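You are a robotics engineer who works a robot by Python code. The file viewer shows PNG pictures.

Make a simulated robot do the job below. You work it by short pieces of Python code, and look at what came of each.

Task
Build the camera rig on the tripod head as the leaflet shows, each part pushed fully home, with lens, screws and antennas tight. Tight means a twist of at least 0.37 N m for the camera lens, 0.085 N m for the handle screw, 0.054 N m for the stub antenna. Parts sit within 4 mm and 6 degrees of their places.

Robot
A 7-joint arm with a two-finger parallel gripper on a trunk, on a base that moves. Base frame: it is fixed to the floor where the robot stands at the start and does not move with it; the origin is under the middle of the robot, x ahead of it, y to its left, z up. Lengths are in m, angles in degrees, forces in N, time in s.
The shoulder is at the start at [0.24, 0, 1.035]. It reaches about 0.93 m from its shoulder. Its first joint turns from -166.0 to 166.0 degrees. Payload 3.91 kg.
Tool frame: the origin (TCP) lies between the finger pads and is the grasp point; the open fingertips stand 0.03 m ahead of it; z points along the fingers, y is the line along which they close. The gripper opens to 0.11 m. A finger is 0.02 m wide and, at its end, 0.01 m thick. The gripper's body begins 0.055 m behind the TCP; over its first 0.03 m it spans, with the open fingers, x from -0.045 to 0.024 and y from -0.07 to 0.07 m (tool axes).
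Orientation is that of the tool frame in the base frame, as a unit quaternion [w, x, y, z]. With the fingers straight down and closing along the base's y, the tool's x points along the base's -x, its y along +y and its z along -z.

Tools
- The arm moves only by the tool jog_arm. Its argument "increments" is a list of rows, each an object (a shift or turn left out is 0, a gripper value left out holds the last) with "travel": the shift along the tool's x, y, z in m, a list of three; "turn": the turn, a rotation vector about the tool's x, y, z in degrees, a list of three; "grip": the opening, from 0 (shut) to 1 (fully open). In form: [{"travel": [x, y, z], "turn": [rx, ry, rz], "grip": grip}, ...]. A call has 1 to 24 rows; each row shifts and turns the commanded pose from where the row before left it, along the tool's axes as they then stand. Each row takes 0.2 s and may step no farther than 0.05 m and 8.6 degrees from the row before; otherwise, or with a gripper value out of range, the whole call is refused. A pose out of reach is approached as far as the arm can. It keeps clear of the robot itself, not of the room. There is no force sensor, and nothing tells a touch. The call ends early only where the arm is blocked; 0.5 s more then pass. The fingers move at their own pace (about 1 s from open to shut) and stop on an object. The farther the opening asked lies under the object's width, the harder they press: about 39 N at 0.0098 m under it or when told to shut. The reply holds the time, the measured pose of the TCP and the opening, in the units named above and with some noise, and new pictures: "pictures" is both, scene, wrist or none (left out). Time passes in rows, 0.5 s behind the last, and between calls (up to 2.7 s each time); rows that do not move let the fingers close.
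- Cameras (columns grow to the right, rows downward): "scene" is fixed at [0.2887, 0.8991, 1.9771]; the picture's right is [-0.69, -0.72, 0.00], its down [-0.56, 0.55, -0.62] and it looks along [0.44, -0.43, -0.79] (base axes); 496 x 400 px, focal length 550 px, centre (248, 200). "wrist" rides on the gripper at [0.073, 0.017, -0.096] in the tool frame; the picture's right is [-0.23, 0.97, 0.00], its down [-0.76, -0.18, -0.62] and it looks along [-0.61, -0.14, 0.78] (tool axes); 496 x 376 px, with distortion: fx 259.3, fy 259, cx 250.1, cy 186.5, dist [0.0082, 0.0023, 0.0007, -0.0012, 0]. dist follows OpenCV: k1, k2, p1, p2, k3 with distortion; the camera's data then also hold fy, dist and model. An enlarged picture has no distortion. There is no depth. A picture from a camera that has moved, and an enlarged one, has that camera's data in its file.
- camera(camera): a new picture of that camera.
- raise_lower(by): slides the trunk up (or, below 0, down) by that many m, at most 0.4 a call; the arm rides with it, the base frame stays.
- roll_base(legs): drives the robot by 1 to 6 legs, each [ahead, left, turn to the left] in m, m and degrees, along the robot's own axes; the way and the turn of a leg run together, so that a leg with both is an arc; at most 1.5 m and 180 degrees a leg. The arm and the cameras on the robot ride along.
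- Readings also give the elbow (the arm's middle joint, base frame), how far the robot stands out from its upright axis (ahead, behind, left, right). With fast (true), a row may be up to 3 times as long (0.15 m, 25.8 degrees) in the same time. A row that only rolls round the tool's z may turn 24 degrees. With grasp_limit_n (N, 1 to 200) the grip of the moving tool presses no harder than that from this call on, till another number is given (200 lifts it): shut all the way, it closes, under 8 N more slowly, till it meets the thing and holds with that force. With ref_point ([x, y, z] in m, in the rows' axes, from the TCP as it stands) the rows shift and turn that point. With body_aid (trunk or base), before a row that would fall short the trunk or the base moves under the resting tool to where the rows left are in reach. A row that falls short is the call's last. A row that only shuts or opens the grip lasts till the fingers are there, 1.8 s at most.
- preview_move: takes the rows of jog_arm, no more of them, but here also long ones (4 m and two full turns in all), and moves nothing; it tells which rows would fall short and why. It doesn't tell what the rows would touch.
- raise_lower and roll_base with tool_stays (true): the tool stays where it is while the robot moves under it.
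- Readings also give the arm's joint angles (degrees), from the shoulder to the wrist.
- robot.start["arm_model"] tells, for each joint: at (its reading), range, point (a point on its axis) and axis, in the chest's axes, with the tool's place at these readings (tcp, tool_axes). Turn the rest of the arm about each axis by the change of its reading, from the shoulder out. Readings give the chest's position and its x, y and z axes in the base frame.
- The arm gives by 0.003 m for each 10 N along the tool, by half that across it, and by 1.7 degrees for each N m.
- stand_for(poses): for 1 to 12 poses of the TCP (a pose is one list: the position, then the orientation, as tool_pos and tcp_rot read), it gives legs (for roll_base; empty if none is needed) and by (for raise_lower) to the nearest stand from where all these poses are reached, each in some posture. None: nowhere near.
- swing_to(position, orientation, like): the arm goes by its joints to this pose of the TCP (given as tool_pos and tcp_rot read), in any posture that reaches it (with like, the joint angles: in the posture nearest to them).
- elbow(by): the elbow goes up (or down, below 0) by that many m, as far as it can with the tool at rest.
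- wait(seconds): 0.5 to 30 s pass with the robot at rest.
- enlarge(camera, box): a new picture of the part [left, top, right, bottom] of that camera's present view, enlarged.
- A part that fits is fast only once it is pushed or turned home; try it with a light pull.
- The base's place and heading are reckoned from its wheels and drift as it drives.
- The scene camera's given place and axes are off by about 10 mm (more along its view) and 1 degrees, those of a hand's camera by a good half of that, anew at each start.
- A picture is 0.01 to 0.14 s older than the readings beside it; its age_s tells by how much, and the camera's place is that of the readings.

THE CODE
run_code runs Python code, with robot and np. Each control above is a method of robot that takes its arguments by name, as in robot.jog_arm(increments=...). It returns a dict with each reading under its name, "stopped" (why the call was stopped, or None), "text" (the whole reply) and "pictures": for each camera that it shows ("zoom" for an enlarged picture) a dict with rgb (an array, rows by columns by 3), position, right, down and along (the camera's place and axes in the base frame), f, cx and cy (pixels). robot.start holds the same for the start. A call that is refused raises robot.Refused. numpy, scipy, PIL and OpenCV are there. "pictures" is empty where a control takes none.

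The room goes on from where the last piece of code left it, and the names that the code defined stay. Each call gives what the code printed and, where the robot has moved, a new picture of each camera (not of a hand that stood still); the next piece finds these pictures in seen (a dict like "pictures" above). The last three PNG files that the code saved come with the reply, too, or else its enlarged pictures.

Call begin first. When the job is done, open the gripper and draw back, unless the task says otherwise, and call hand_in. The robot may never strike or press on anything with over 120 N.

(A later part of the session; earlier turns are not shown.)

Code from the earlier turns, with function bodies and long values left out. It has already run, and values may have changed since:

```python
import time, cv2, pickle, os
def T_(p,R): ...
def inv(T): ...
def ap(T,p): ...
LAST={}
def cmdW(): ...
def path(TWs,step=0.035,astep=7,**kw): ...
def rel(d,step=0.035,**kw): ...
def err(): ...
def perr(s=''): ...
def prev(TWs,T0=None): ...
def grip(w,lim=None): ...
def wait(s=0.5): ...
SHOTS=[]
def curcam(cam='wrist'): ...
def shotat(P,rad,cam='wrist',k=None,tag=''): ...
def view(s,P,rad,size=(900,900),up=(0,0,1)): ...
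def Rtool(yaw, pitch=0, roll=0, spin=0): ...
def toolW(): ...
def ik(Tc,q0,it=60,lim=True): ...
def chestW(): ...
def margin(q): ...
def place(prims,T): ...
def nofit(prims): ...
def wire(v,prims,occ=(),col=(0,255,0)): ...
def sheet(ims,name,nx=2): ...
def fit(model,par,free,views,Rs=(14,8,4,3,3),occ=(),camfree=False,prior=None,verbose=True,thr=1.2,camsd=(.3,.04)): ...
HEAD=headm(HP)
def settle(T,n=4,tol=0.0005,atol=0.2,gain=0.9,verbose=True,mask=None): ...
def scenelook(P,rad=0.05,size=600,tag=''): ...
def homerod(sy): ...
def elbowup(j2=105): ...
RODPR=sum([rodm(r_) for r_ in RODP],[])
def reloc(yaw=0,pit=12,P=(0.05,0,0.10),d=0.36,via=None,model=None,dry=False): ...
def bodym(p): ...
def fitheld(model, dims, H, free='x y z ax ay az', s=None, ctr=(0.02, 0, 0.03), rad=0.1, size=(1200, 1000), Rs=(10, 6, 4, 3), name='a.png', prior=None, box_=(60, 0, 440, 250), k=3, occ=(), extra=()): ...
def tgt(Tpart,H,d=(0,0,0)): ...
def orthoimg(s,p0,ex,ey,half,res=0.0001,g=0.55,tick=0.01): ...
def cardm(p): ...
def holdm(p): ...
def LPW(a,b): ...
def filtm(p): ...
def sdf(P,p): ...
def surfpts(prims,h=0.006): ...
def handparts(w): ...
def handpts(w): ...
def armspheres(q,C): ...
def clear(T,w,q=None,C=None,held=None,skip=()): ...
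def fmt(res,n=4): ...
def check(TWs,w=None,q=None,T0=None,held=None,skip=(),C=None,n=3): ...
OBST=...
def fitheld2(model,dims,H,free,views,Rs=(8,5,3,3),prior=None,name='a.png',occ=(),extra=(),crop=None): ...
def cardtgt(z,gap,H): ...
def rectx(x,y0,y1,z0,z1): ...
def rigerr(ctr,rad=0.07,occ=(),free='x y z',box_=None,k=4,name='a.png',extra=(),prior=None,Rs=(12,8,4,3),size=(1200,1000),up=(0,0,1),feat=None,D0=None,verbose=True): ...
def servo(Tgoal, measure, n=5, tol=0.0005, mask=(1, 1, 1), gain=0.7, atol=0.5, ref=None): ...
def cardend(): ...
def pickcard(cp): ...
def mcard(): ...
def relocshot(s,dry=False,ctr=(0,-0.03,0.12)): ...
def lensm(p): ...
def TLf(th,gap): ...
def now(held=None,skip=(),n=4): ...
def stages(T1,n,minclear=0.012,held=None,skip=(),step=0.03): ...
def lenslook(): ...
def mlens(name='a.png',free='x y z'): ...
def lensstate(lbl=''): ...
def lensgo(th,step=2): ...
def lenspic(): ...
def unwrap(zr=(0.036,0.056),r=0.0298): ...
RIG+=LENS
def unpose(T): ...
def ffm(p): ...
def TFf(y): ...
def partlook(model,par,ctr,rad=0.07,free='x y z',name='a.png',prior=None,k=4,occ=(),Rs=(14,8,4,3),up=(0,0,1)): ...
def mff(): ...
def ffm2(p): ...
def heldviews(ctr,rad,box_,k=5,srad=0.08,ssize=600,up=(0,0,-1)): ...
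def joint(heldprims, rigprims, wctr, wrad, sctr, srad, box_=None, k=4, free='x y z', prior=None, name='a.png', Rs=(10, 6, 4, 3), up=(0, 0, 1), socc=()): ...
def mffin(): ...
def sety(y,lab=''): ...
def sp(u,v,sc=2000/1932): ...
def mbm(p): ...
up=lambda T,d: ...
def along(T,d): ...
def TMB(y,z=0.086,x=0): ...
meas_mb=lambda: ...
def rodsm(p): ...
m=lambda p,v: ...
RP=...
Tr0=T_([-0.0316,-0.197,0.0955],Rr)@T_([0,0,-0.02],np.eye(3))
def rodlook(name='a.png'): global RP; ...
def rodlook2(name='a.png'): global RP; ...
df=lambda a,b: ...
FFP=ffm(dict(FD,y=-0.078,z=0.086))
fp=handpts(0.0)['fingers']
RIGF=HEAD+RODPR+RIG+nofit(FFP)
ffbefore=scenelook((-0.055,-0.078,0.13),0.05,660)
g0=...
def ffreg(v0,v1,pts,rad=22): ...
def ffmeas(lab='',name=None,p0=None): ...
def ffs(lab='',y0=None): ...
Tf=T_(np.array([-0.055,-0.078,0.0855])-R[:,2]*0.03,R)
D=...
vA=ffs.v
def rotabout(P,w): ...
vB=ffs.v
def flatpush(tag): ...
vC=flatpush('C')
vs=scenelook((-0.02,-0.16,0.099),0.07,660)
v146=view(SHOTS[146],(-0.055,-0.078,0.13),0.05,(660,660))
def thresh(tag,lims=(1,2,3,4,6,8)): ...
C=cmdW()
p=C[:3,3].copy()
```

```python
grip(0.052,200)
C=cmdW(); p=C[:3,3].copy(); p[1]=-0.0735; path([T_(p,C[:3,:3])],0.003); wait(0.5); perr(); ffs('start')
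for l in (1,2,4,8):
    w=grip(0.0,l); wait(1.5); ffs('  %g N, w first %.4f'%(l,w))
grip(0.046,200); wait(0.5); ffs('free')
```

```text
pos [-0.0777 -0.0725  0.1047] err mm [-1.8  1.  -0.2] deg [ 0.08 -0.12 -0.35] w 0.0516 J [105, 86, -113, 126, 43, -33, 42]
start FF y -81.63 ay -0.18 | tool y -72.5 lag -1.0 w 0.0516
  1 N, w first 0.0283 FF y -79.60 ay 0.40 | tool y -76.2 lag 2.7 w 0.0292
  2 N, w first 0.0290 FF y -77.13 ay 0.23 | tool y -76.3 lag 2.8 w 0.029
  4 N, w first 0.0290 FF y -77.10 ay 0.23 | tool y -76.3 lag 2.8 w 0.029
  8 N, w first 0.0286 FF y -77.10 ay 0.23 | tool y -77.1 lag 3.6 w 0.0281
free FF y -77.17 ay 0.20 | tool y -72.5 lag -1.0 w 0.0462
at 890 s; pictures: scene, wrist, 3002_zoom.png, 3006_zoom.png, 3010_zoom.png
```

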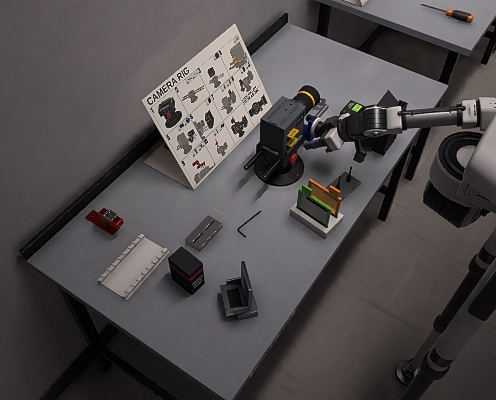

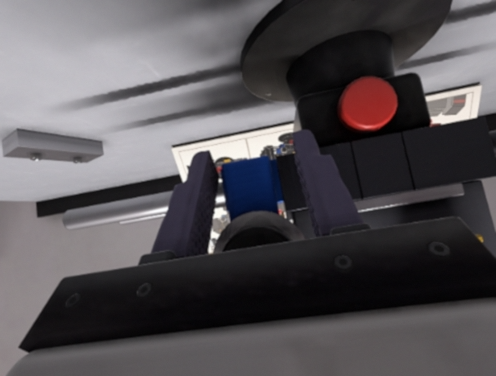

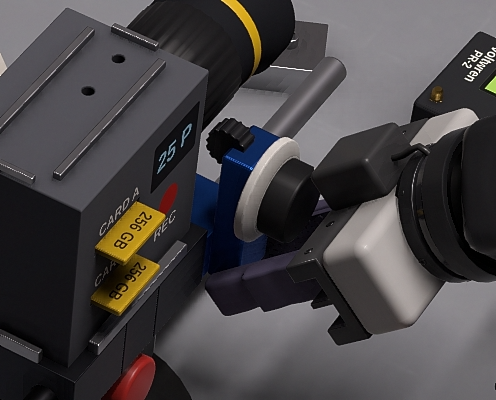

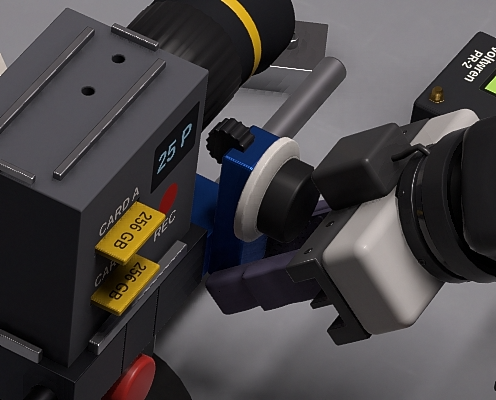

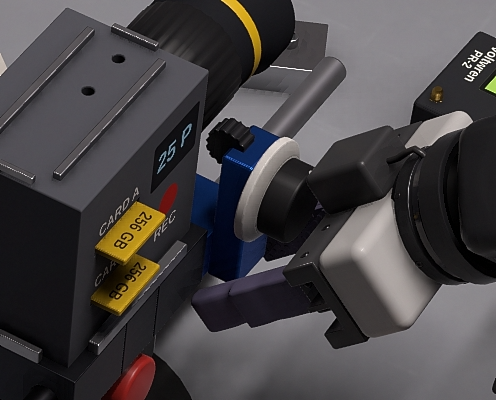

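```python
ims=[]
for yy in (-0.0765,-0.0785,-0.0805):
    C=cmdW(); p=C[:3,3].copy(); p[1]+=yy-toolW()[1,3]; path([T_(p,C[:3,:3])],0.003); wait(0.5)
    s=shotat(np.array([-0.045,-0.06,0.10]),0.02,k=6); v_=view(s,[-0.045,-0.06,0.10],0.016,(660,1000)); im=v_.draw(0.45); cv2.putText(im,'cam y %.1f z %.1f'%(v_.T[1,3]*1e3,v_.T[2,3]*1e3),(40,60),0,0.8,(255,0,0),2); ims.append(im)
sheet(ims,'a.png',3)
```

```text
at 893 s; pictures: scene, wrist, a.png
```

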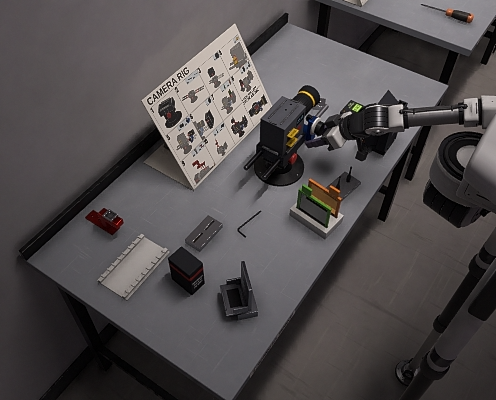

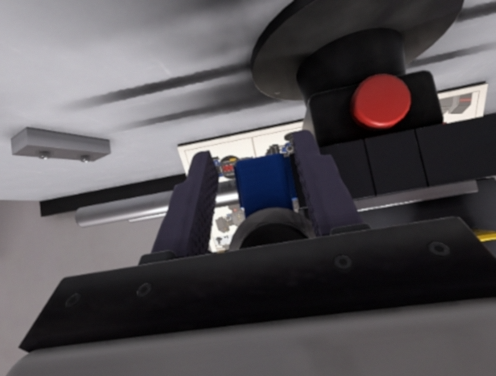

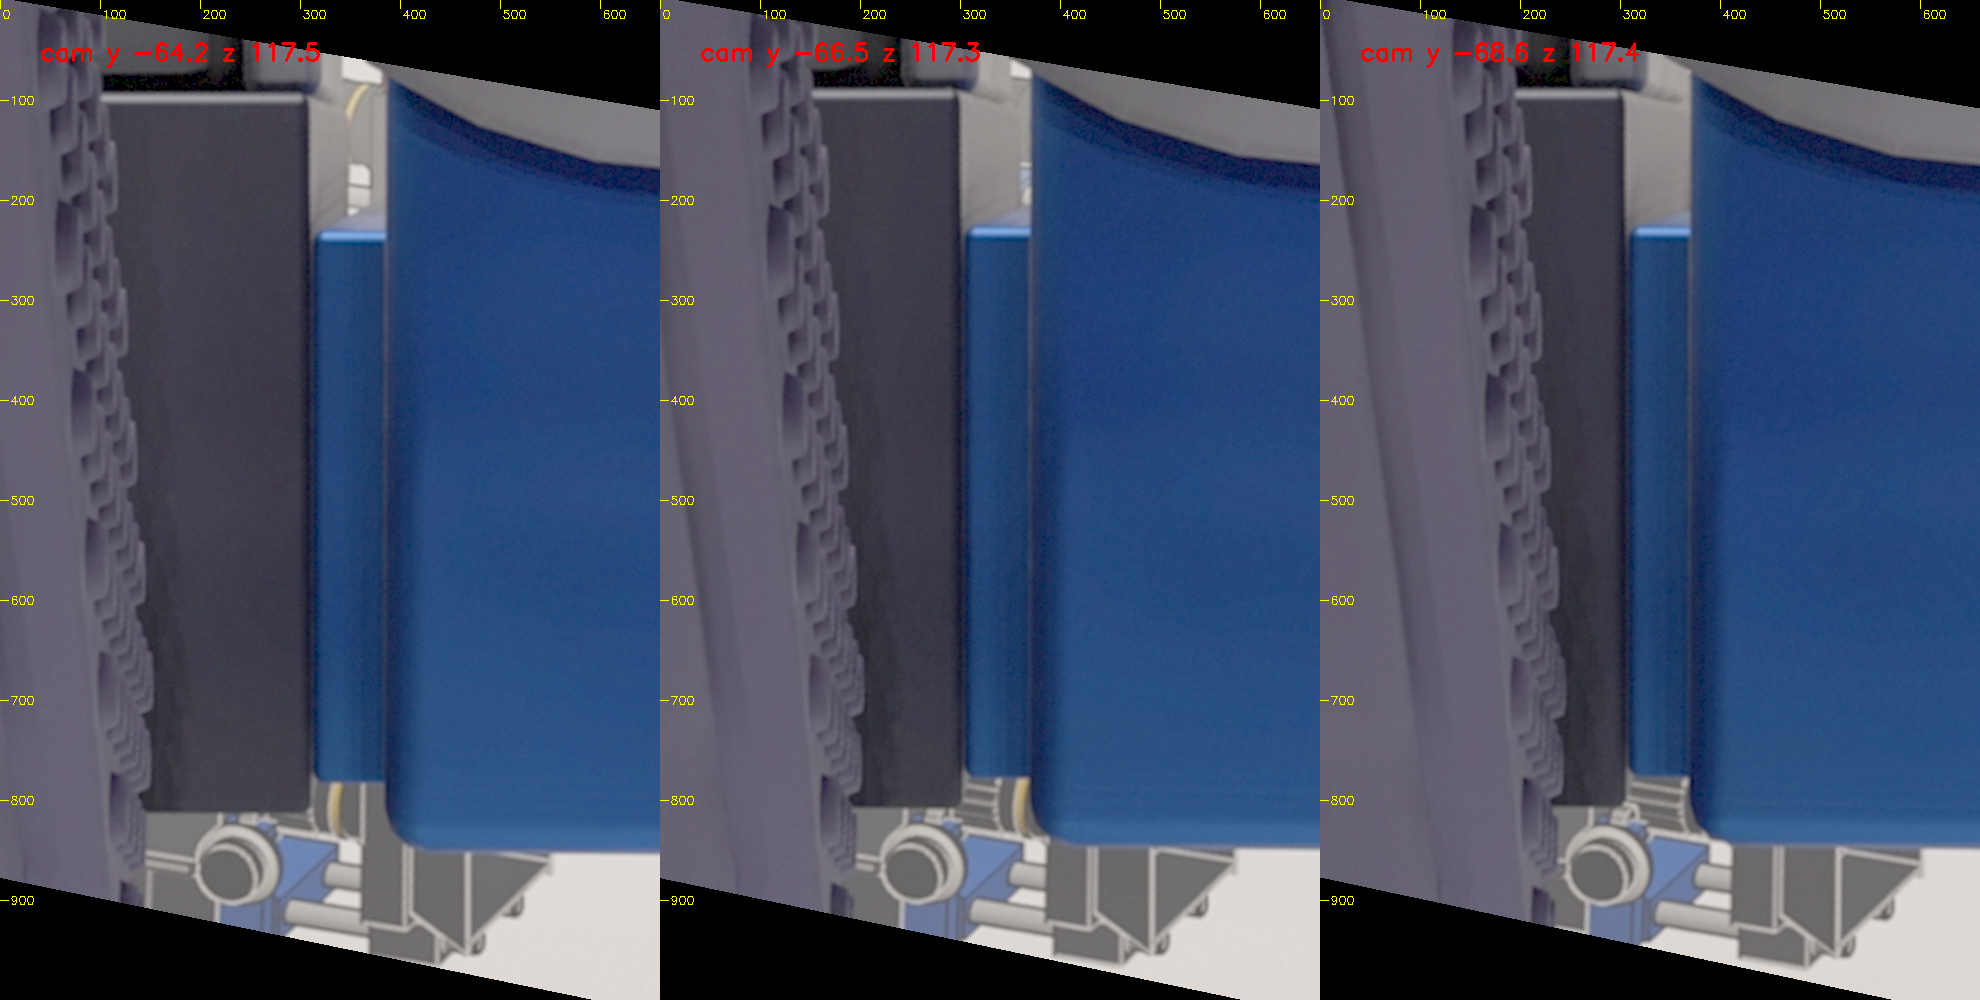

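```python
path([D@Tf],0.003,1.0); wait(0.5); settle(D@Tf,2,0.001,0.3)
def slit(yys,name='a.png'):
    ims=[]
    for yy in yys:
        C=cmdW(); p=C[:3,3].copy(); p[1]+=yy-curcam()[1,3]; path([T_(p,C[:3,:3])],0.003); wait(0.5)
        s=shotat(np.array([-0.045,-0.06,0.10]),0.02,k=6); v_=view(s,[-0.045,-0.06,0.10],0.012,(490,1000)); im=v_.draw(0.45); cv2.putText(im,'cam y %.1f z %.1f'%(v_.T[1,3]*1e3,v_.T[2,3]*1e3),(40,60),0,0.8,(255,0,0),2); ims.append(im)
    sheet(ims,name,4)
slit((-0.0615,-0.060,-0.0585,-0.057))
```

```text
settled 2 [0.46 1.07 0.26] [-0.24  0.06  0.07]
at 901 s; pictures: scene, wrist, a.png
```

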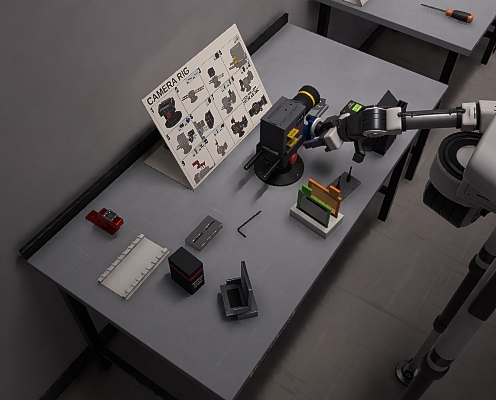

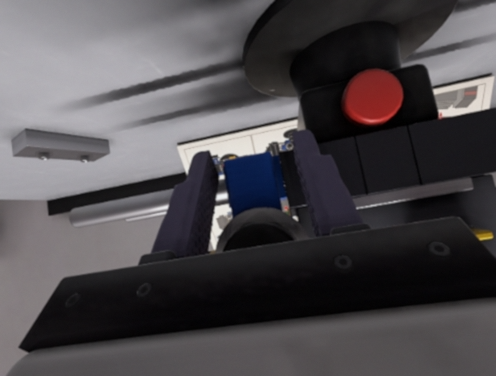

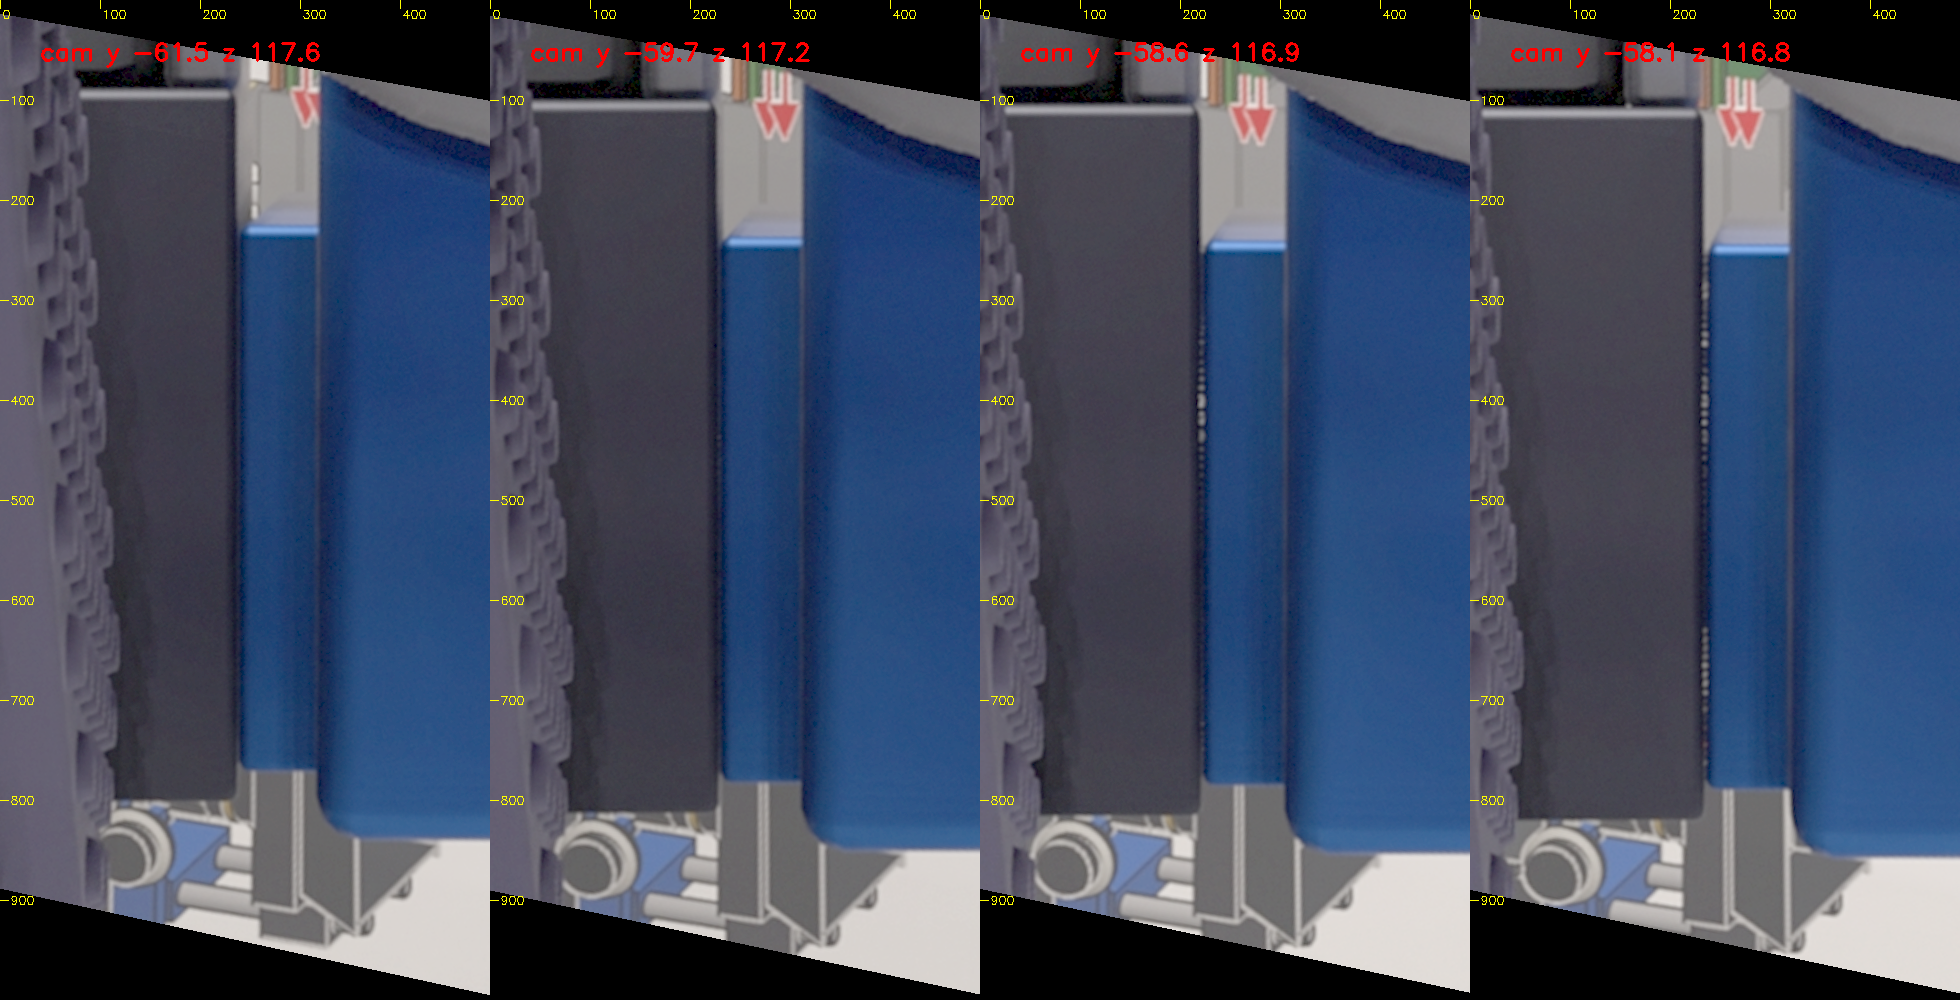

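```python
ffs('now'); vD=ffs.v; slitD=SHOTS[-2]
res=[]; Cw=chestW(); q0=np.array([70,95,-86,70,90,-105,0.])
OBST['ff']=FFP[1:]
for yaw in (-30,0,30,60,90):
  for pit in (-25,-15,0,15,25):
    for rl in (-15,0,15,25,35):
        R=Rtool(yaw,pit,rl); P=fp@R.T
        low=P[P[:,2]<P[:,2].min()+0.009]; j=np.argmax(low[:,1]); c=low[low[:,1]>low[j,1]-0.001]; cx=c[:,0].min()
        for z0,x0 in ((0.1,0.040),(0.1075,0.034)):
            T=T_(np.array([x0-cx,-0.096-low[j,1],z0-c[np.argmin(c[:,0]),2]]),R); q,e=ik(inv(Cw)@T,q0,lim=False); r=clear(T,0.0,q); sc_=min(min(d/(1 if b=='rods' else 4) for d,a,b in r),margin(q)*0.0005); res.append((sc_,yaw,pit,rl,z0,q.round().tolist(),fmt(r,5),T))
OBST['ff']=FFP
res.sort(key=lambda a:-a[0])
for r in res[:10]: print(r[1:7])
```

```text
now FF y -77.16 ay 0.20 | tool y -74.0 lag 0.8 w 0.0462
(0, -25, 0, 0.1, [42.0, 85.0, -95.0, 36.0, 89.0, -107.0, -5.0], 'fingers-rods 3; cam-body 16; body-body 25; fingers-head 30; fingers-lens 31')
(0, -15, 0, 0.1, [52.0, 85.0, -92.0, 56.0, 88.0, -100.0, 3.0], 'fingers-rods 3; body-body 10; cam-body 14; body-lens 17; fingers-lens 22')
(0, -25, 0, 0.1075, [44.0, 85.0, -95.0, 41.0, 90.0, -108.0, -3.0], 'fingers-rods 2; body-body 19; cam-body 21; fingers-lens 23; body-lens 27')
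(90, 0, 25, 0.1075, [44.0, 85.0, -94.0, 40.0, 89.0, -108.0, -93.0], 'fingers-rods 2; body-lens 9; fingers-lens 17; body-body 24; fingers-head 35')
(-30, -25, -15, 0.1075, [41.0, 85.0, -97.0, 35.0, 89.0, -111.0, 21.0], 'fingers-rods 2; fingers-lens 15; body-lens 16; cam-body 16; fingers-head 29')
(90, 0, 25, 0.1, [41.0, 85.0, -95.0, 36.0, 88.0, -108.0, -95.0], 'fingers-rods 3; body-lens 7; body-body 23; fingers-lens 25; fingers-head 35')
(60, -15, 25, 0.1075, [40.0, 85.0, -96.0, 33.0, 89.0, -111.0, -64.0], 'fingers-rods 2; body-body 6; fingers-lens 10; body-lens 15; fingers-head 32')
(30, -25, 15, 0.1075, [43.0, 86.0, -96.0, 38.0, 91.0, -112.0, -32.0], 'fingers-rods 1; body-body 6; fingers-lens 7; body-lens 17; fingers-head 30')
(-30, -15, -15, 0.1075, [51.0, 86.0, -95.0, 56.0, 86.0, -105.0, 33.0], 'fingers-rods 2; cam-body 5; fingers-lens 7; body-lens 9; body-body 24')
(0, -15, 0, 0.1075, [54.0, 85.0, -92.0, 58.0, 88.0, -101.0, 4.0], 'fingers-rods 2; body-body 4; fingers-lens 14; body-lens 15; cam-body 17')
at 901 s; pictures: 3059_zoom.png
```

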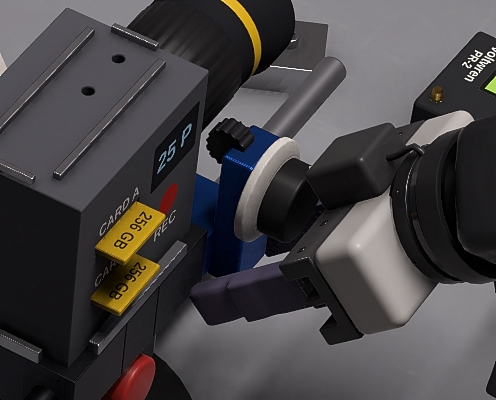

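```python
R=Rtool(90,10,28); P=fp@R.T
low=P[fp[:,2]>0.029]; j=np.argmax(low[:,1]); c=low[low[:,1]>low[j,1]-0.002]; k=np.argmin(c[:,0]); print(c.round(4))
Tfar=T_(np.array([0.0345-c[k,0],-0.096-c[k,1],0.1135-c[k,2]]),R); print(ap(Tfar,fp[fp[:,2]>0.029]).round(4)[::5])
OBST['ff']=FFP[1:]; print(fmt(clear(Tfar,0.0),6)); OBST['ff']=FFP
Tfar0=T_([0.002,-0.008,0.002],np.eye(3))@Tfar
seq=[along(D@Tf,-0.08),T_([-0.13,-0.12,0.27],Rtool(20,25)),T_([-0.03,-0.17,0.30],Rtool(70,10,10)),T_([0.07,-0.17,0.27],Rtool(90,10,20)),along(Tfar0,-0.08),Tfar0]
print(prev(seq+[Tfar])); check(seq[:2],0.046); check(seq[2:]+[Tfar],0.0,q=check.q,T0=seq[1],n=4)
```

```text
[[-0.0048  0.0153 -0.0292]
 [-0.0079  0.015  -0.0276]
 [-0.011   0.0147 -0.026 ]
 [-0.0141  0.0144 -0.0243]
 [-0.0141  0.0144 -0.0243]
 [-0.0172  0.0142 -0.0227]
 [-0.0203  0.0139 -0.0211]
 [-0.0234  0.0136 -0.0195]]
[[ 0.053  -0.0943  0.1038]
 [ 0.05   -0.0985  0.1047]
 [ 0.0469 -0.1027  0.1056]
 [ 0.0438 -0.107   0.1066]
 [ 0.053  -0.114   0.1003]
 [ 0.0407 -0.0954  0.1103]
 [ 0.0376 -0.0997  0.1112]
 [ 0.0345 -0.1039  0.1121]
 [ 0.0438 -0.1109  0.1059]
 [ 0.0407 -0.1151  0.1068]]
fingers-rods 4; body-lens 11; fingers-lens 17; fingers-head 35; body-body 39; fingers-body 42
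would fall short: row 4, 5, 6 (row 4: joint 6 at its end (1 is at the shoulder); short by 0.012 m and 3.0 degrees; another posture of the arm reaches the last pose; with body_aid the robot looks for a place from which the rows are in reach)
  -> [-0.135 -0.078  0.161] [115, 95, -109, 135, 50, -32, 41] margin 12 | fingers-ff 4; fingers-head 13; fingers-rods 21
  -> [-0.13 -0.12  0.27] [108, 118, -97, 118, 122, -48, -20] margin 4 | fingers-ff 26; fingers-body 70; fingers-lens 74
  -> [-0.03 -0.17  0.3 ] [73, 109, -101, 70, 124, -95, -76] margin 8 | arm-lens 183; arm-body 192; arm-matte 207; arm-ff 214
  -> [ 0.07 -0.17  0.27] [38, 98, -108, 16, 111, -115, -114] margin -99 | fingers-lens 53; arm-lens 172; arm-body 177; arm-leaflet 191
  -> [ 0.097 -0.13   0.205] [33, 92, -99, 16, 99, -118, -110] margin -99 | fingers-lens 40; fingers-body 71; body-leaflet 73; arm-body 119
  -> [ 0.06  -0.118  0.135] [33, 85, -96, 14, 94, -113, -112] margin -99 | fingers-rods 7; fingers-ff 7; body-lens 14; fingers-lens 18
  -> [ 0.058 -0.11   0.133] [31, 84, -96, 11, 94, -113, -113] margin -99 | fingers-ff -1; fingers-rods 4; body-lens 11; fingers-lens 17
at 901 s; pictures: scene, wrist
```

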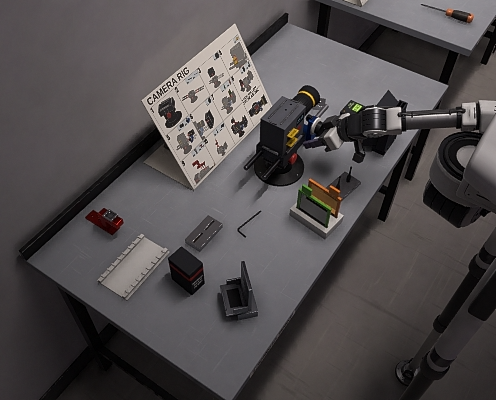

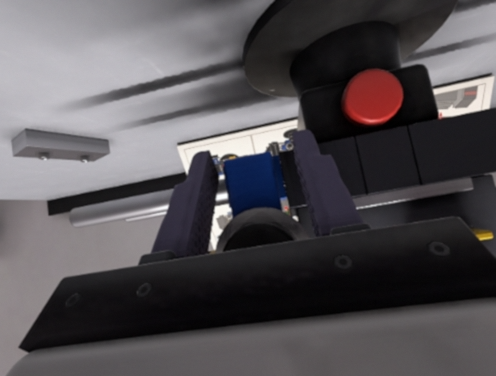

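```python
res=[]; OBST['ff']=FFP[1:]
cands=[(y_,p_,r_) for y_ in (-20,-10,0,10) for p_ in (-14,-18,-22) for r_ in (-5,0,6,12,20)]+[(y_,p_,r_) for y_ in (90,110,130,150,180) for p_ in (0,15,30,45) for r_ in (-15,0,10,20)]
for yaw,pit,rl in cands:
        R=Rtool(yaw,pit,rl); P=fp@R.T; best=None
        for z0 in (0.098,0.106):
          for x0 in (0.037,0.040):
            Q=P+[0,0,z0-P[:,2].min()]; low=Q[Q[:,2]<0.112]; j=np.argmax(low[:,1]); c=low[low[:,1]>low[j,1]-0.001]
            T=T_(np.array([x0-c[:,0].min(),-0.096-low[j,1],z0-P[:,2].min()]),R); q,e=ik(inv(Cw)@T,q0,lim=False); r=clear(T,0.0,q)
            sc_=min(min(d/(1 if b=='rods' else 4) for d,a,b in r),margin(q)*0.0003 if e<1e-3 else -1,(q[3]-20)*0.0002); res.append((sc_,yaw,pit,rl,z0,x0,q.round().tolist(),fmt(r,5),T))
OBST['ff']=FFP
res.sort(key=lambda a:-a[0])
for r in res[:10]: print(r[1:8])
```

```text
(0, -18, 0, 0.098, 0.04, [50.0, 85.0, -93.0, 51.0, 89.0, -103.0, 1.0], 'fingers-rods 4; body-body 15; cam-body 18; body-lens 23; fingers-lens 23')
(-10, -14, -5, 0.106, 0.04, [53.0, 86.0, -93.0, 59.0, 87.0, -101.0, 15.0], 'fingers-rods 8; cam-body 14; fingers-lens 14; body-body 16; body-lens 16')
(-10, -18, -5, 0.106, 0.04, [51.0, 86.0, -93.0, 54.0, 88.0, -104.0, 12.0], 'fingers-rods 7; fingers-lens 14; body-body 17; cam-body 18; body-lens 18')
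(0, -18, 6, 0.098, 0.04, [49.0, 84.0, -91.0, 46.0, 92.0, -104.0, -2.0], 'fingers-rods 3; body-body 16; body-lens 20; fingers-lens 22; cam-body 30')
(0, -22, -5, 0.098, 0.04, [46.0, 86.0, -96.0, 48.0, 87.0, -105.0, 1.0], 'fingers-rods 3; cam-body 13; body-body 18; fingers-lens 26; fingers-head 29')
(-10, -18, 0, 0.106, 0.04, [51.0, 85.0, -92.0, 51.0, 91.0, -104.0, 11.0], 'fingers-rods 6; fingers-lens 12; body-lens 14; body-body 19; cam-body 22')
(-10, -14, 0, 0.106, 0.04, [54.0, 85.0, -91.0, 57.0, 89.0, -100.0, 13.0], 'fingers-rods 6; body-lens 12; fingers-lens 12; body-body 16; cam-body 18')
(-10, -14, -5, 0.106, 0.037, [54.0, 86.0, -93.0, 60.0, 87.0, -101.0, 15.0], 'fingers-rods 6; fingers-lens 11; body-body 13; cam-body 13; body-lens 13')
(-10, -18, -5, 0.106, 0.037, [51.0, 86.0, -93.0, 55.0, 88.0, -104.0, 13.0], 'fingers-rods 6; fingers-lens 11; body-body 14; body-lens 16; cam-body 17')
(0, -18, 0, 0.106, 0.04, [51.0, 86.0, -93.0, 53.0, 89.0, -103.0, 2.0], 'fingers-rods 7; body-body 11; fingers-lens 17; body-lens 22; cam-body 23')
at 901 s; pictures: none, as the robot has not moved
```

```python
R=Rtool(0,-18,4); P=fp@R.T; z0=0.102; x0=0.0395
Q=P+[0,0,z0-P[:,2].min()]; low=Q[Q[:,2]<0.112]; j=np.argmax(low[:,1]); c=low[low[:,1]>low[j,1]-0.001]
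Tfar=T_(np.array([x0-c[:,0].min(),-0.096-low[j,1],z0-P[:,2].min()]),R)
Tfar0=T_([0.002,-0.008,0.0],np.eye(3))@Tfar
seq=[along(D@Tf,-0.08),T_([-0.13,-0.12,0.27],Rtool(0,20)),T_([-0.03,-0.14,0.28],Rtool(0,0,0)),T_([0.075,-0.125,0.26],Rtool(0,-10,4)),along(Tfar0,-0.05),Tfar0]
t=prev(seq+[Tfar]); print(t); check(seq[:2],0.046); wmin=check(seq[2:],0.0,q=check.q,T0=seq[1],n=4)
if t.startswith('every') and wmin>0.004:
    path([D@Tf],0.003); path(seq[:1],0.015); path(seq[1:2]); grip(0.0,200); path(seq[2:4],0.03); now(); path(seq[4:5],0.02); wait(0.5); now()
    D2=rigerr((0.02,-0.10,0.14),0.08,feat=RIGF,name='a.png')
```

```text
every row is in reach
  -> [-0.135 -0.078  0.161] [115, 95, -109, 135, 50, -32, 41] margin 12 | fingers-ff 4; fingers-head 13; fingers-rods 21
  -> [-0.13 -0.12  0.27] [105, 123, -98, 120, 113, -48, 9] margin 1 | fingers-ff 25; fingers-body 69; fingers-lens 77
  -> [-0.03 -0.14  0.28] [76, 119, -108, 88, 121, -75, 3] margin 1 | fingers-lens 48; arm-body 165; arm-lens 167; arm-ff 201
  -> [ 0.075 -0.125  0.26 ] [49, 107, -115, 49, 122, -94, -6] margin 6 | fingers-lens 36; fingers-body 63; arm-body 153; arm-lens 157
  -> [ 0.075 -0.12   0.182] [42, 98, -120, 38, 120, -98, -9] margin 17 | fingers-lens 24; body-body 42; fingers-ff 47; fingers-body 52
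  -> [ 0.06  -0.117  0.134] [45, 97, -121, 45, 119, -92, -5] margin 19 | fingers-rods 7; fingers-ff 8; body-body 18; fingers-lens 23
   now J [52, 103, -103, 50, 112, -99, -3] fingers-lens 50; fingers-body 62; arm-body 155; arm-lens 165
   now J [45, 95, -106, 40, 107, -102, -6] fingers-lens 24; body-body 42; fingers-ff 48; fingers-body 52
fit n [227] med px 0.72 x=0.09(0.03) y=0.02(0.03) z=0.69(0.09)
at 909 s; pictures: scene, wrist, a.png
```

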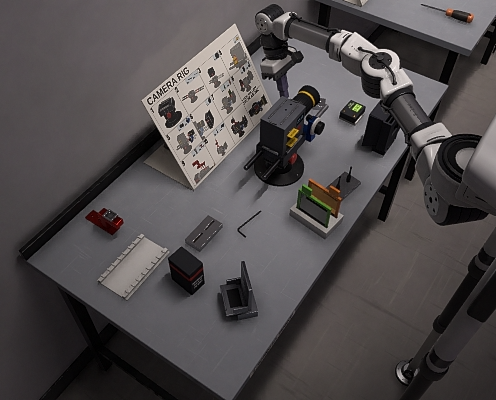

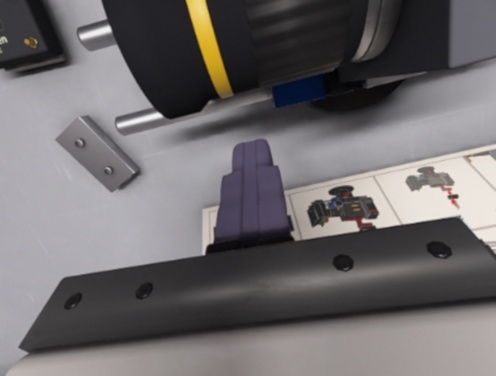

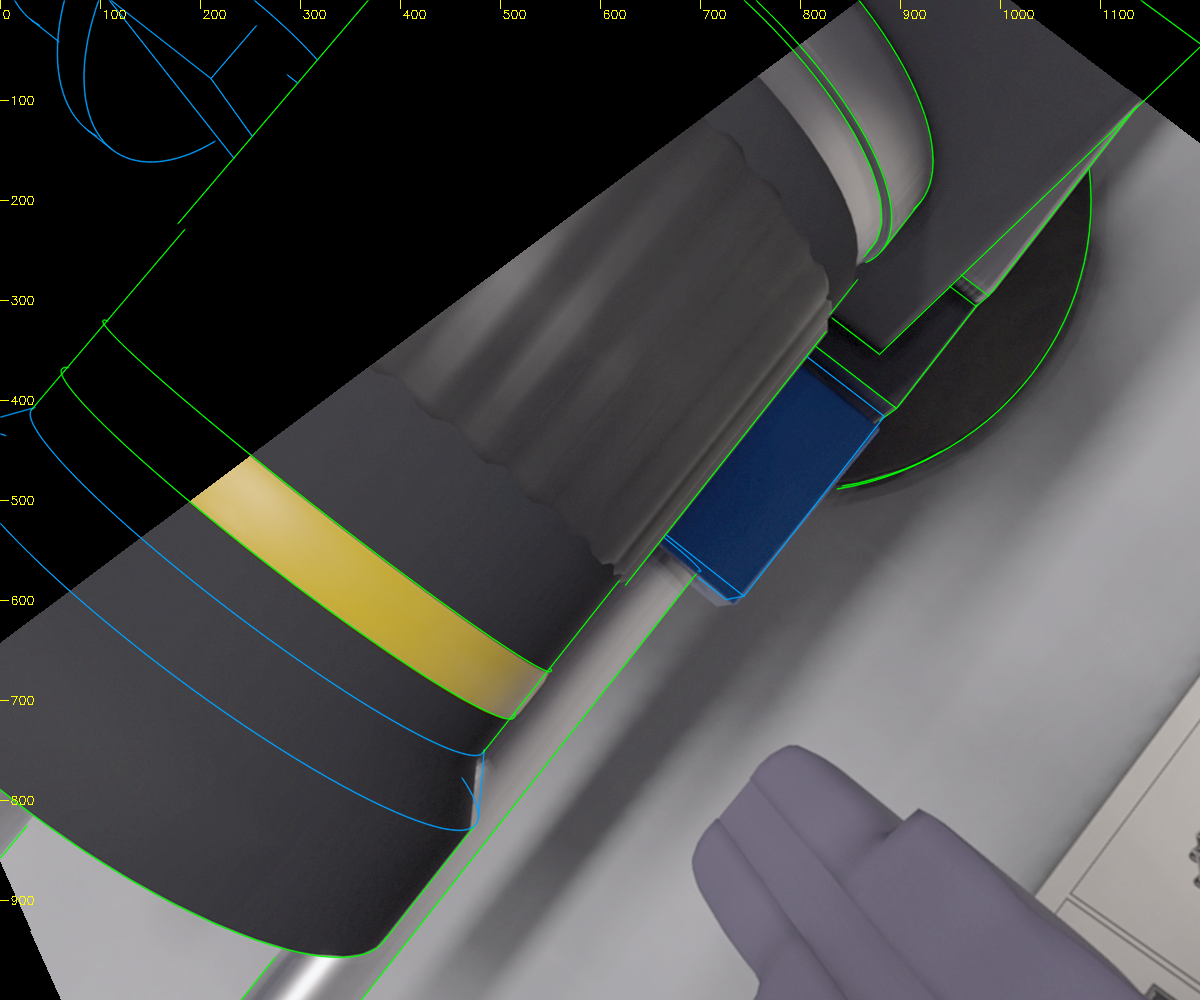

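```python
T_a=D2@Tfar0; path([T_a],0.012); wait(0.5); settle(T_([-0.002,0,0],np.eye(3))@T_a,2,0.0008,0.4); now()
ffs('before'); rel([0,0.004,0],0.002); wait(0.5); e0=cmdW()[1,3]-toolW()[1,3]; print('planned contact y',Tfar[1,3])
for i in range(12):
    rel([0,0.001,0],0.002); wait(0.5); ffs('push %d'%i)
    if cmdW()[1,3]-toolW()[1,3]-e0>0.004: break
s=shotat(np.array([0.04,-0.09,0.11]),0.04,k=6); vw=view(s,[0.04,-0.09,0.11],0.04,(660,660),up=(-1,0,0))
rel([0,-0.010,0],0.002); wait(0.8); ffs('free'); vE=ffs.v
s=shotat(np.array([0.04,-0.09,0.11]),0.04,k=6); vw2=view(s,[0.04,-0.09,0.11],0.04,(660,660),up=(-1,0,0))
sheet([vw.draw(0.5),vw2.draw(0.5,wire(vw2,place(RIGF,D2))),df(vD,vE)],'a.png',3)
```

```text
settled 0 [-0.43  0.15 -0.34] [-0.16  0.11  0.05]
   now J [48, 93, -109, 47, 109, -97, -3] fingers-rods 6; fingers-ff 8; body-body 16; fingers-lens 21
before FF y -77.21 ay 0.07 | tool y -116.7 lag 0.1 w 0.0
planned contact y -0.10856711674005191
push 0 FF y -77.21 ay 0.07 | tool y -112.7 lag 1.1 w 0.0
push 1 FF y -77.21 ay 0.07 | tool y -111.6 lag 1.1 w 0.0
push 2 FF y -77.22 ay 0.07 | tool y -110.7 lag 1.2 w 0.0
push 3 FF y -77.21 ay 0.07 | tool y -110.0 lag 1.4 w 0.0
push 4 FF y -77.91 ay -0.00 | tool y -108.2 lag 0.6 w 0.0
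push 5 FF y -78.45 ay -0.11 | tool y -106.5 lag -0.1 w 0.0
push 6 FF y -78.46 ay -0.11 | tool y -106.3 lag 0.7 w 0.0
push 7 FF y -78.48 ay -0.09 | tool y -106.9 lag 2.3 w 0.0
push 8 FF y -78.53 ay -0.08 | tool y -106.8 lag 3.3 w 0.0
push 9 FF y -78.55 ay -0.07 | tool y -106.5 lag 4.0 w 0.0
push 10 FF y -78.58 ay -0.06 | tool y -106.6 lag 5.0 w 0.0
free FF y -78.69 ay -0.06 | tool y -111.8 lag 0.2 w 0.0
at 924 s; pictures: scene, wrist, a.png
```

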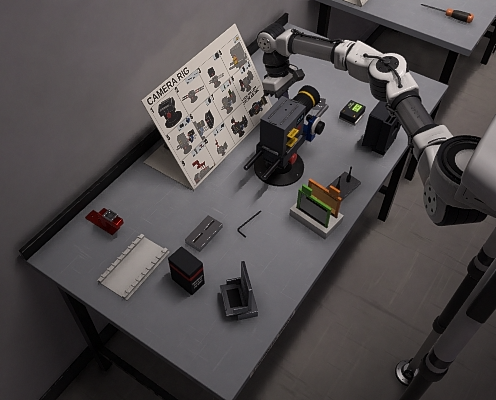

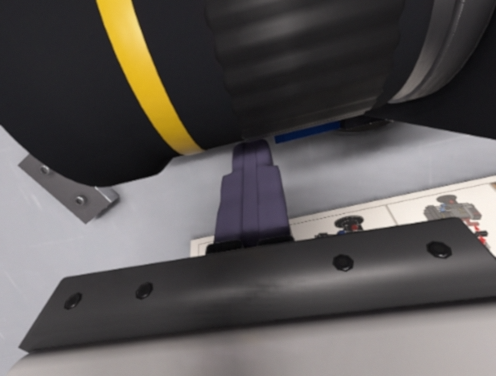

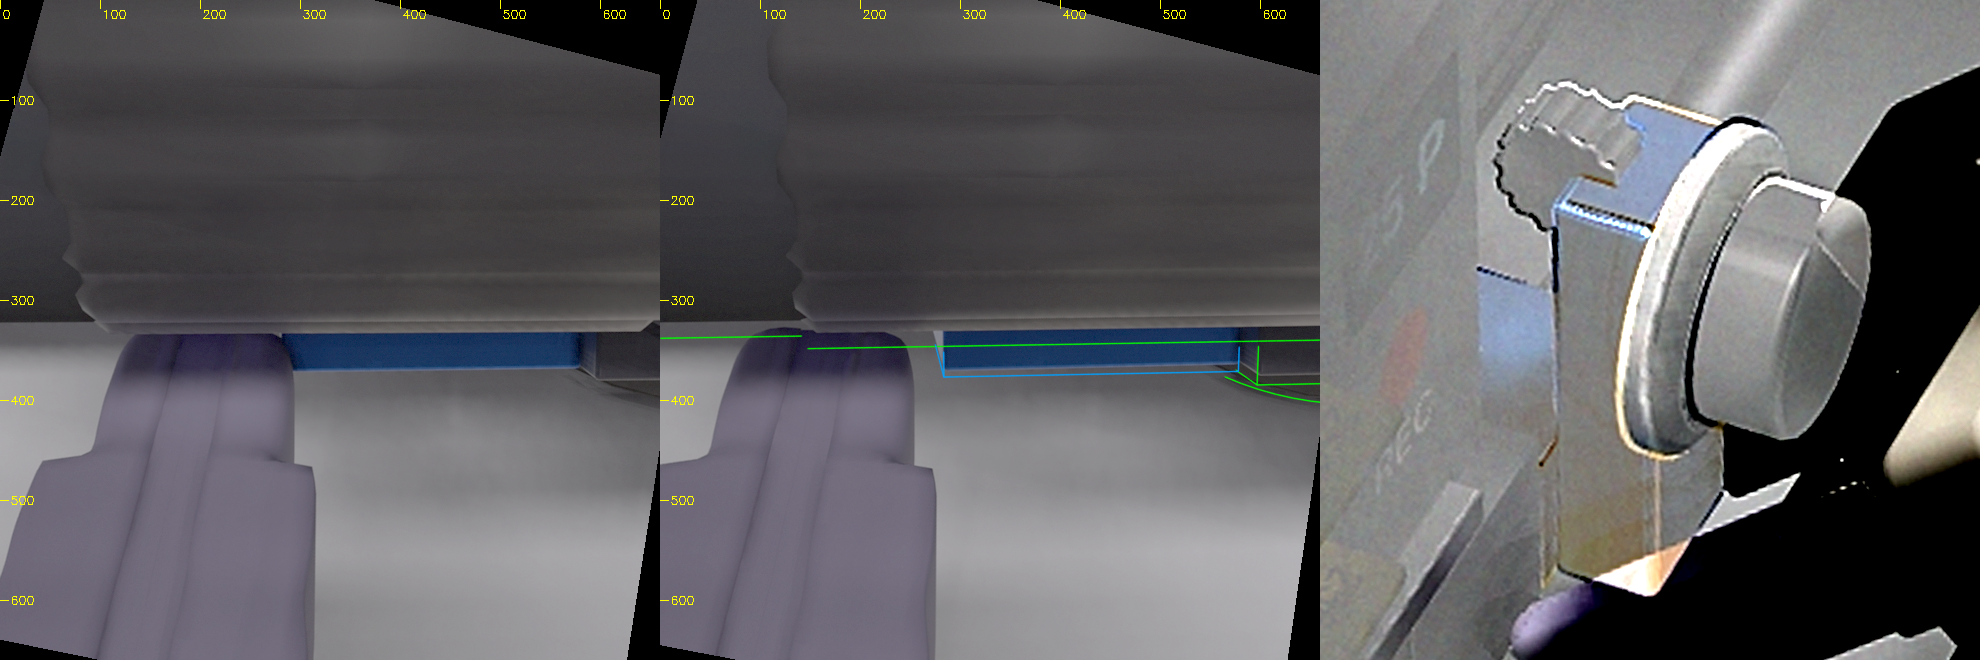

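```python
R=Rtool(0,-21,4); Tin=T_([0,0,0],R); cpt=ap(Tin,[0.01,0.0105,0.03]); Tin=T_(np.array([0.0295,-0.096+0.0015,0.1100])-cpt,R)
OBST['ff']=FFP[1:]; print(fmt(clear(Tin,0.0),6)); OBST['ff']=FFP
Tin0=D2@T_([0,-0.006,0],np.eye(3))@Tin; t=prev([Tin0,D2@Tin]); print(t)
if t.startswith('every'):
    path([T_([0.003,0,0.002],np.eye(3))@Tin0],0.004,2); wait(0.5); settle(Tin0,3,0.0007,0.4); now()
    ffs('before'); rel([0,0.003,0],0.002); wait(0.5); e0=cmdW()[1,3]-toolW()[1,3]
    for i in range(12):
        rel([0,0.001,0],0.002); wait(0.5); ffs('push %d'%i); print('     ',toolW()[:3,3].round(4))
        if cmdW()[1,3]-toolW()[1,3]-e0>0.005: break
    rel([0,-0.012,0],0.002); wait(0.8); ffs('free'); vF=ffs.v
    sheet([df(vE,vF),df(vC,vF),df(g0,vF)],'a.png',3)
```

```text
fingers-rods 1; body-body 10; fingers-lens 14; body-lens 16; cam-body 28; fingers-head 29
every row is in reach
settled 3 [-0.7   0.34  0.93] [-0.57  0.04  0.02]
   now J [48, 93, -109, 47, 109, -99, -3] fingers-rods 1; fingers-ff 5; body-body 11; fingers-lens 15
before FF y -78.68 ay -0.06 | tool y -113.4 lag 0.5 w 0.0
push 0 FF y -78.69 ay 0.00 | tool y -109.2 lag 0.4 w 0.0
      [ 0.049  -0.1092  0.1339]
push 1 FF y -78.68 ay -0.06 | tool y -107.7 lag -0.2 w 0.0
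      [ 0.0497 -0.1077  0.1336]
push 2 FF y -78.69 ay -0.02 | tool y -107.9 lag 1.0 w 0.0
      [ 0.0492 -0.1079  0.1334]
push 3 FF y -78.65 ay -0.03 | tool y -107.2 lag 1.4 w 0.0
      [ 0.0494 -0.1072  0.134 ]
push 4 FF y -78.02 ay -0.10 | tool y -107.4 lag 2.6 w 0.0
      [ 0.0486 -0.1074  0.1338]
push 5 FF y -78.04 ay -0.10 | tool y -106.8 lag 2.9 w 0.0
      [ 0.0485 -0.1068  0.1342]
push 6 FF y -78.03 ay -0.10 | tool y -106.8 lag 3.9 w 0.0
      [ 0.0484 -0.1068  0.1343]
push 7 FF y -78.04 ay -0.10 | tool y -106.4 lag 4.6 w 0.0
      [ 0.0487 -0.1064  0.134 ]
push 8 FF y -78.03 ay -0.10 | tool y -106.1 lag 5.2 w 0.0
      [ 0.0483 -0.1061  0.1342]
push 9 FF y -78.04 ay -0.10 | tool y -106.0 lag 6.2 w 0.0
      [ 0.0483 -0.106   0.1342]
free FF y -78.09 ay -0.02 | tool y -109.7 lag -2.2 w 0.0
at 941 s; pictures: scene, wrist, a.png
```

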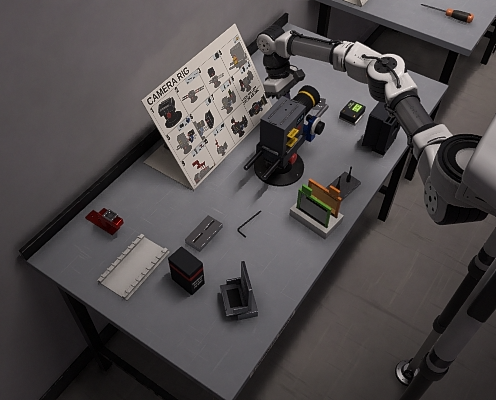

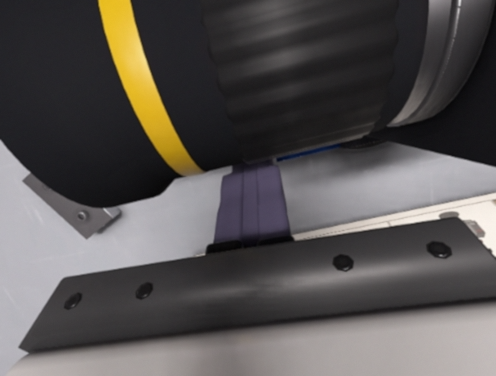

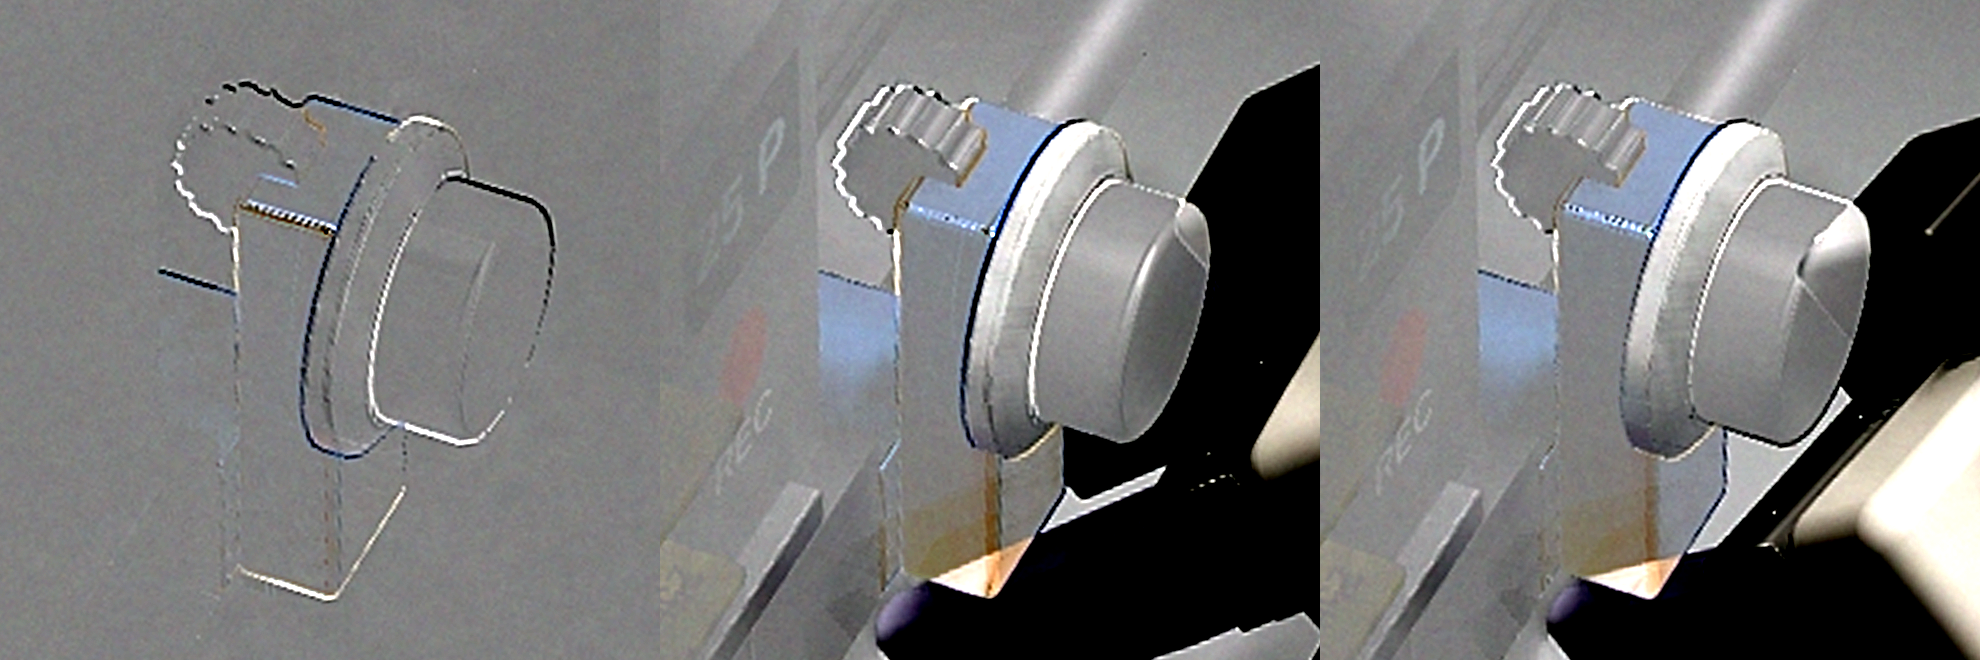

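```python
rel([0.006,-0.002,0.004],0.003); path([along(cmdW(),-0.05)],0.015); now()
path([T_([0.075,-0.15,0.26],Rtool(0,-10,4)),T_([0.0,-0.22,0.26],Rtool(60,5)),along(Tr0,-0.07)],0.03); grip(0.034); wait(0.8); ffs('free')
RP={k:0. for k in RP}; rodlook(); perr()
```

```text
now J [42, 94, -106, 34, 107, -106, -8] fingers-lens 24; body-body 44; fingers-ff 46; fingers-body 48
free FF y -78.06 ay -0.09 | tool y -220.6 lag 0.3 w 0.034
fit n [136, 395] med px 0.99 ex0=-0.00(0.12) ey0=0.37(0.20) ez0=0.44(0.20) ex1=0.13(0.49) ey1=0.23(0.74) ez1=0.66(0.92)
[-0.26 -0.68 -0.48 -0.    0.   -0.01]
 pos [-0.0349 -0.2206  0.182 ] err mm [-3.3 -0.3 -0.4] deg [ 0.07 -0.1  -0.23] w 0.034 J [77, 93, -94, 67, 109, -90, -101]
at 949 s; pictures: scene, wrist, a.png
```

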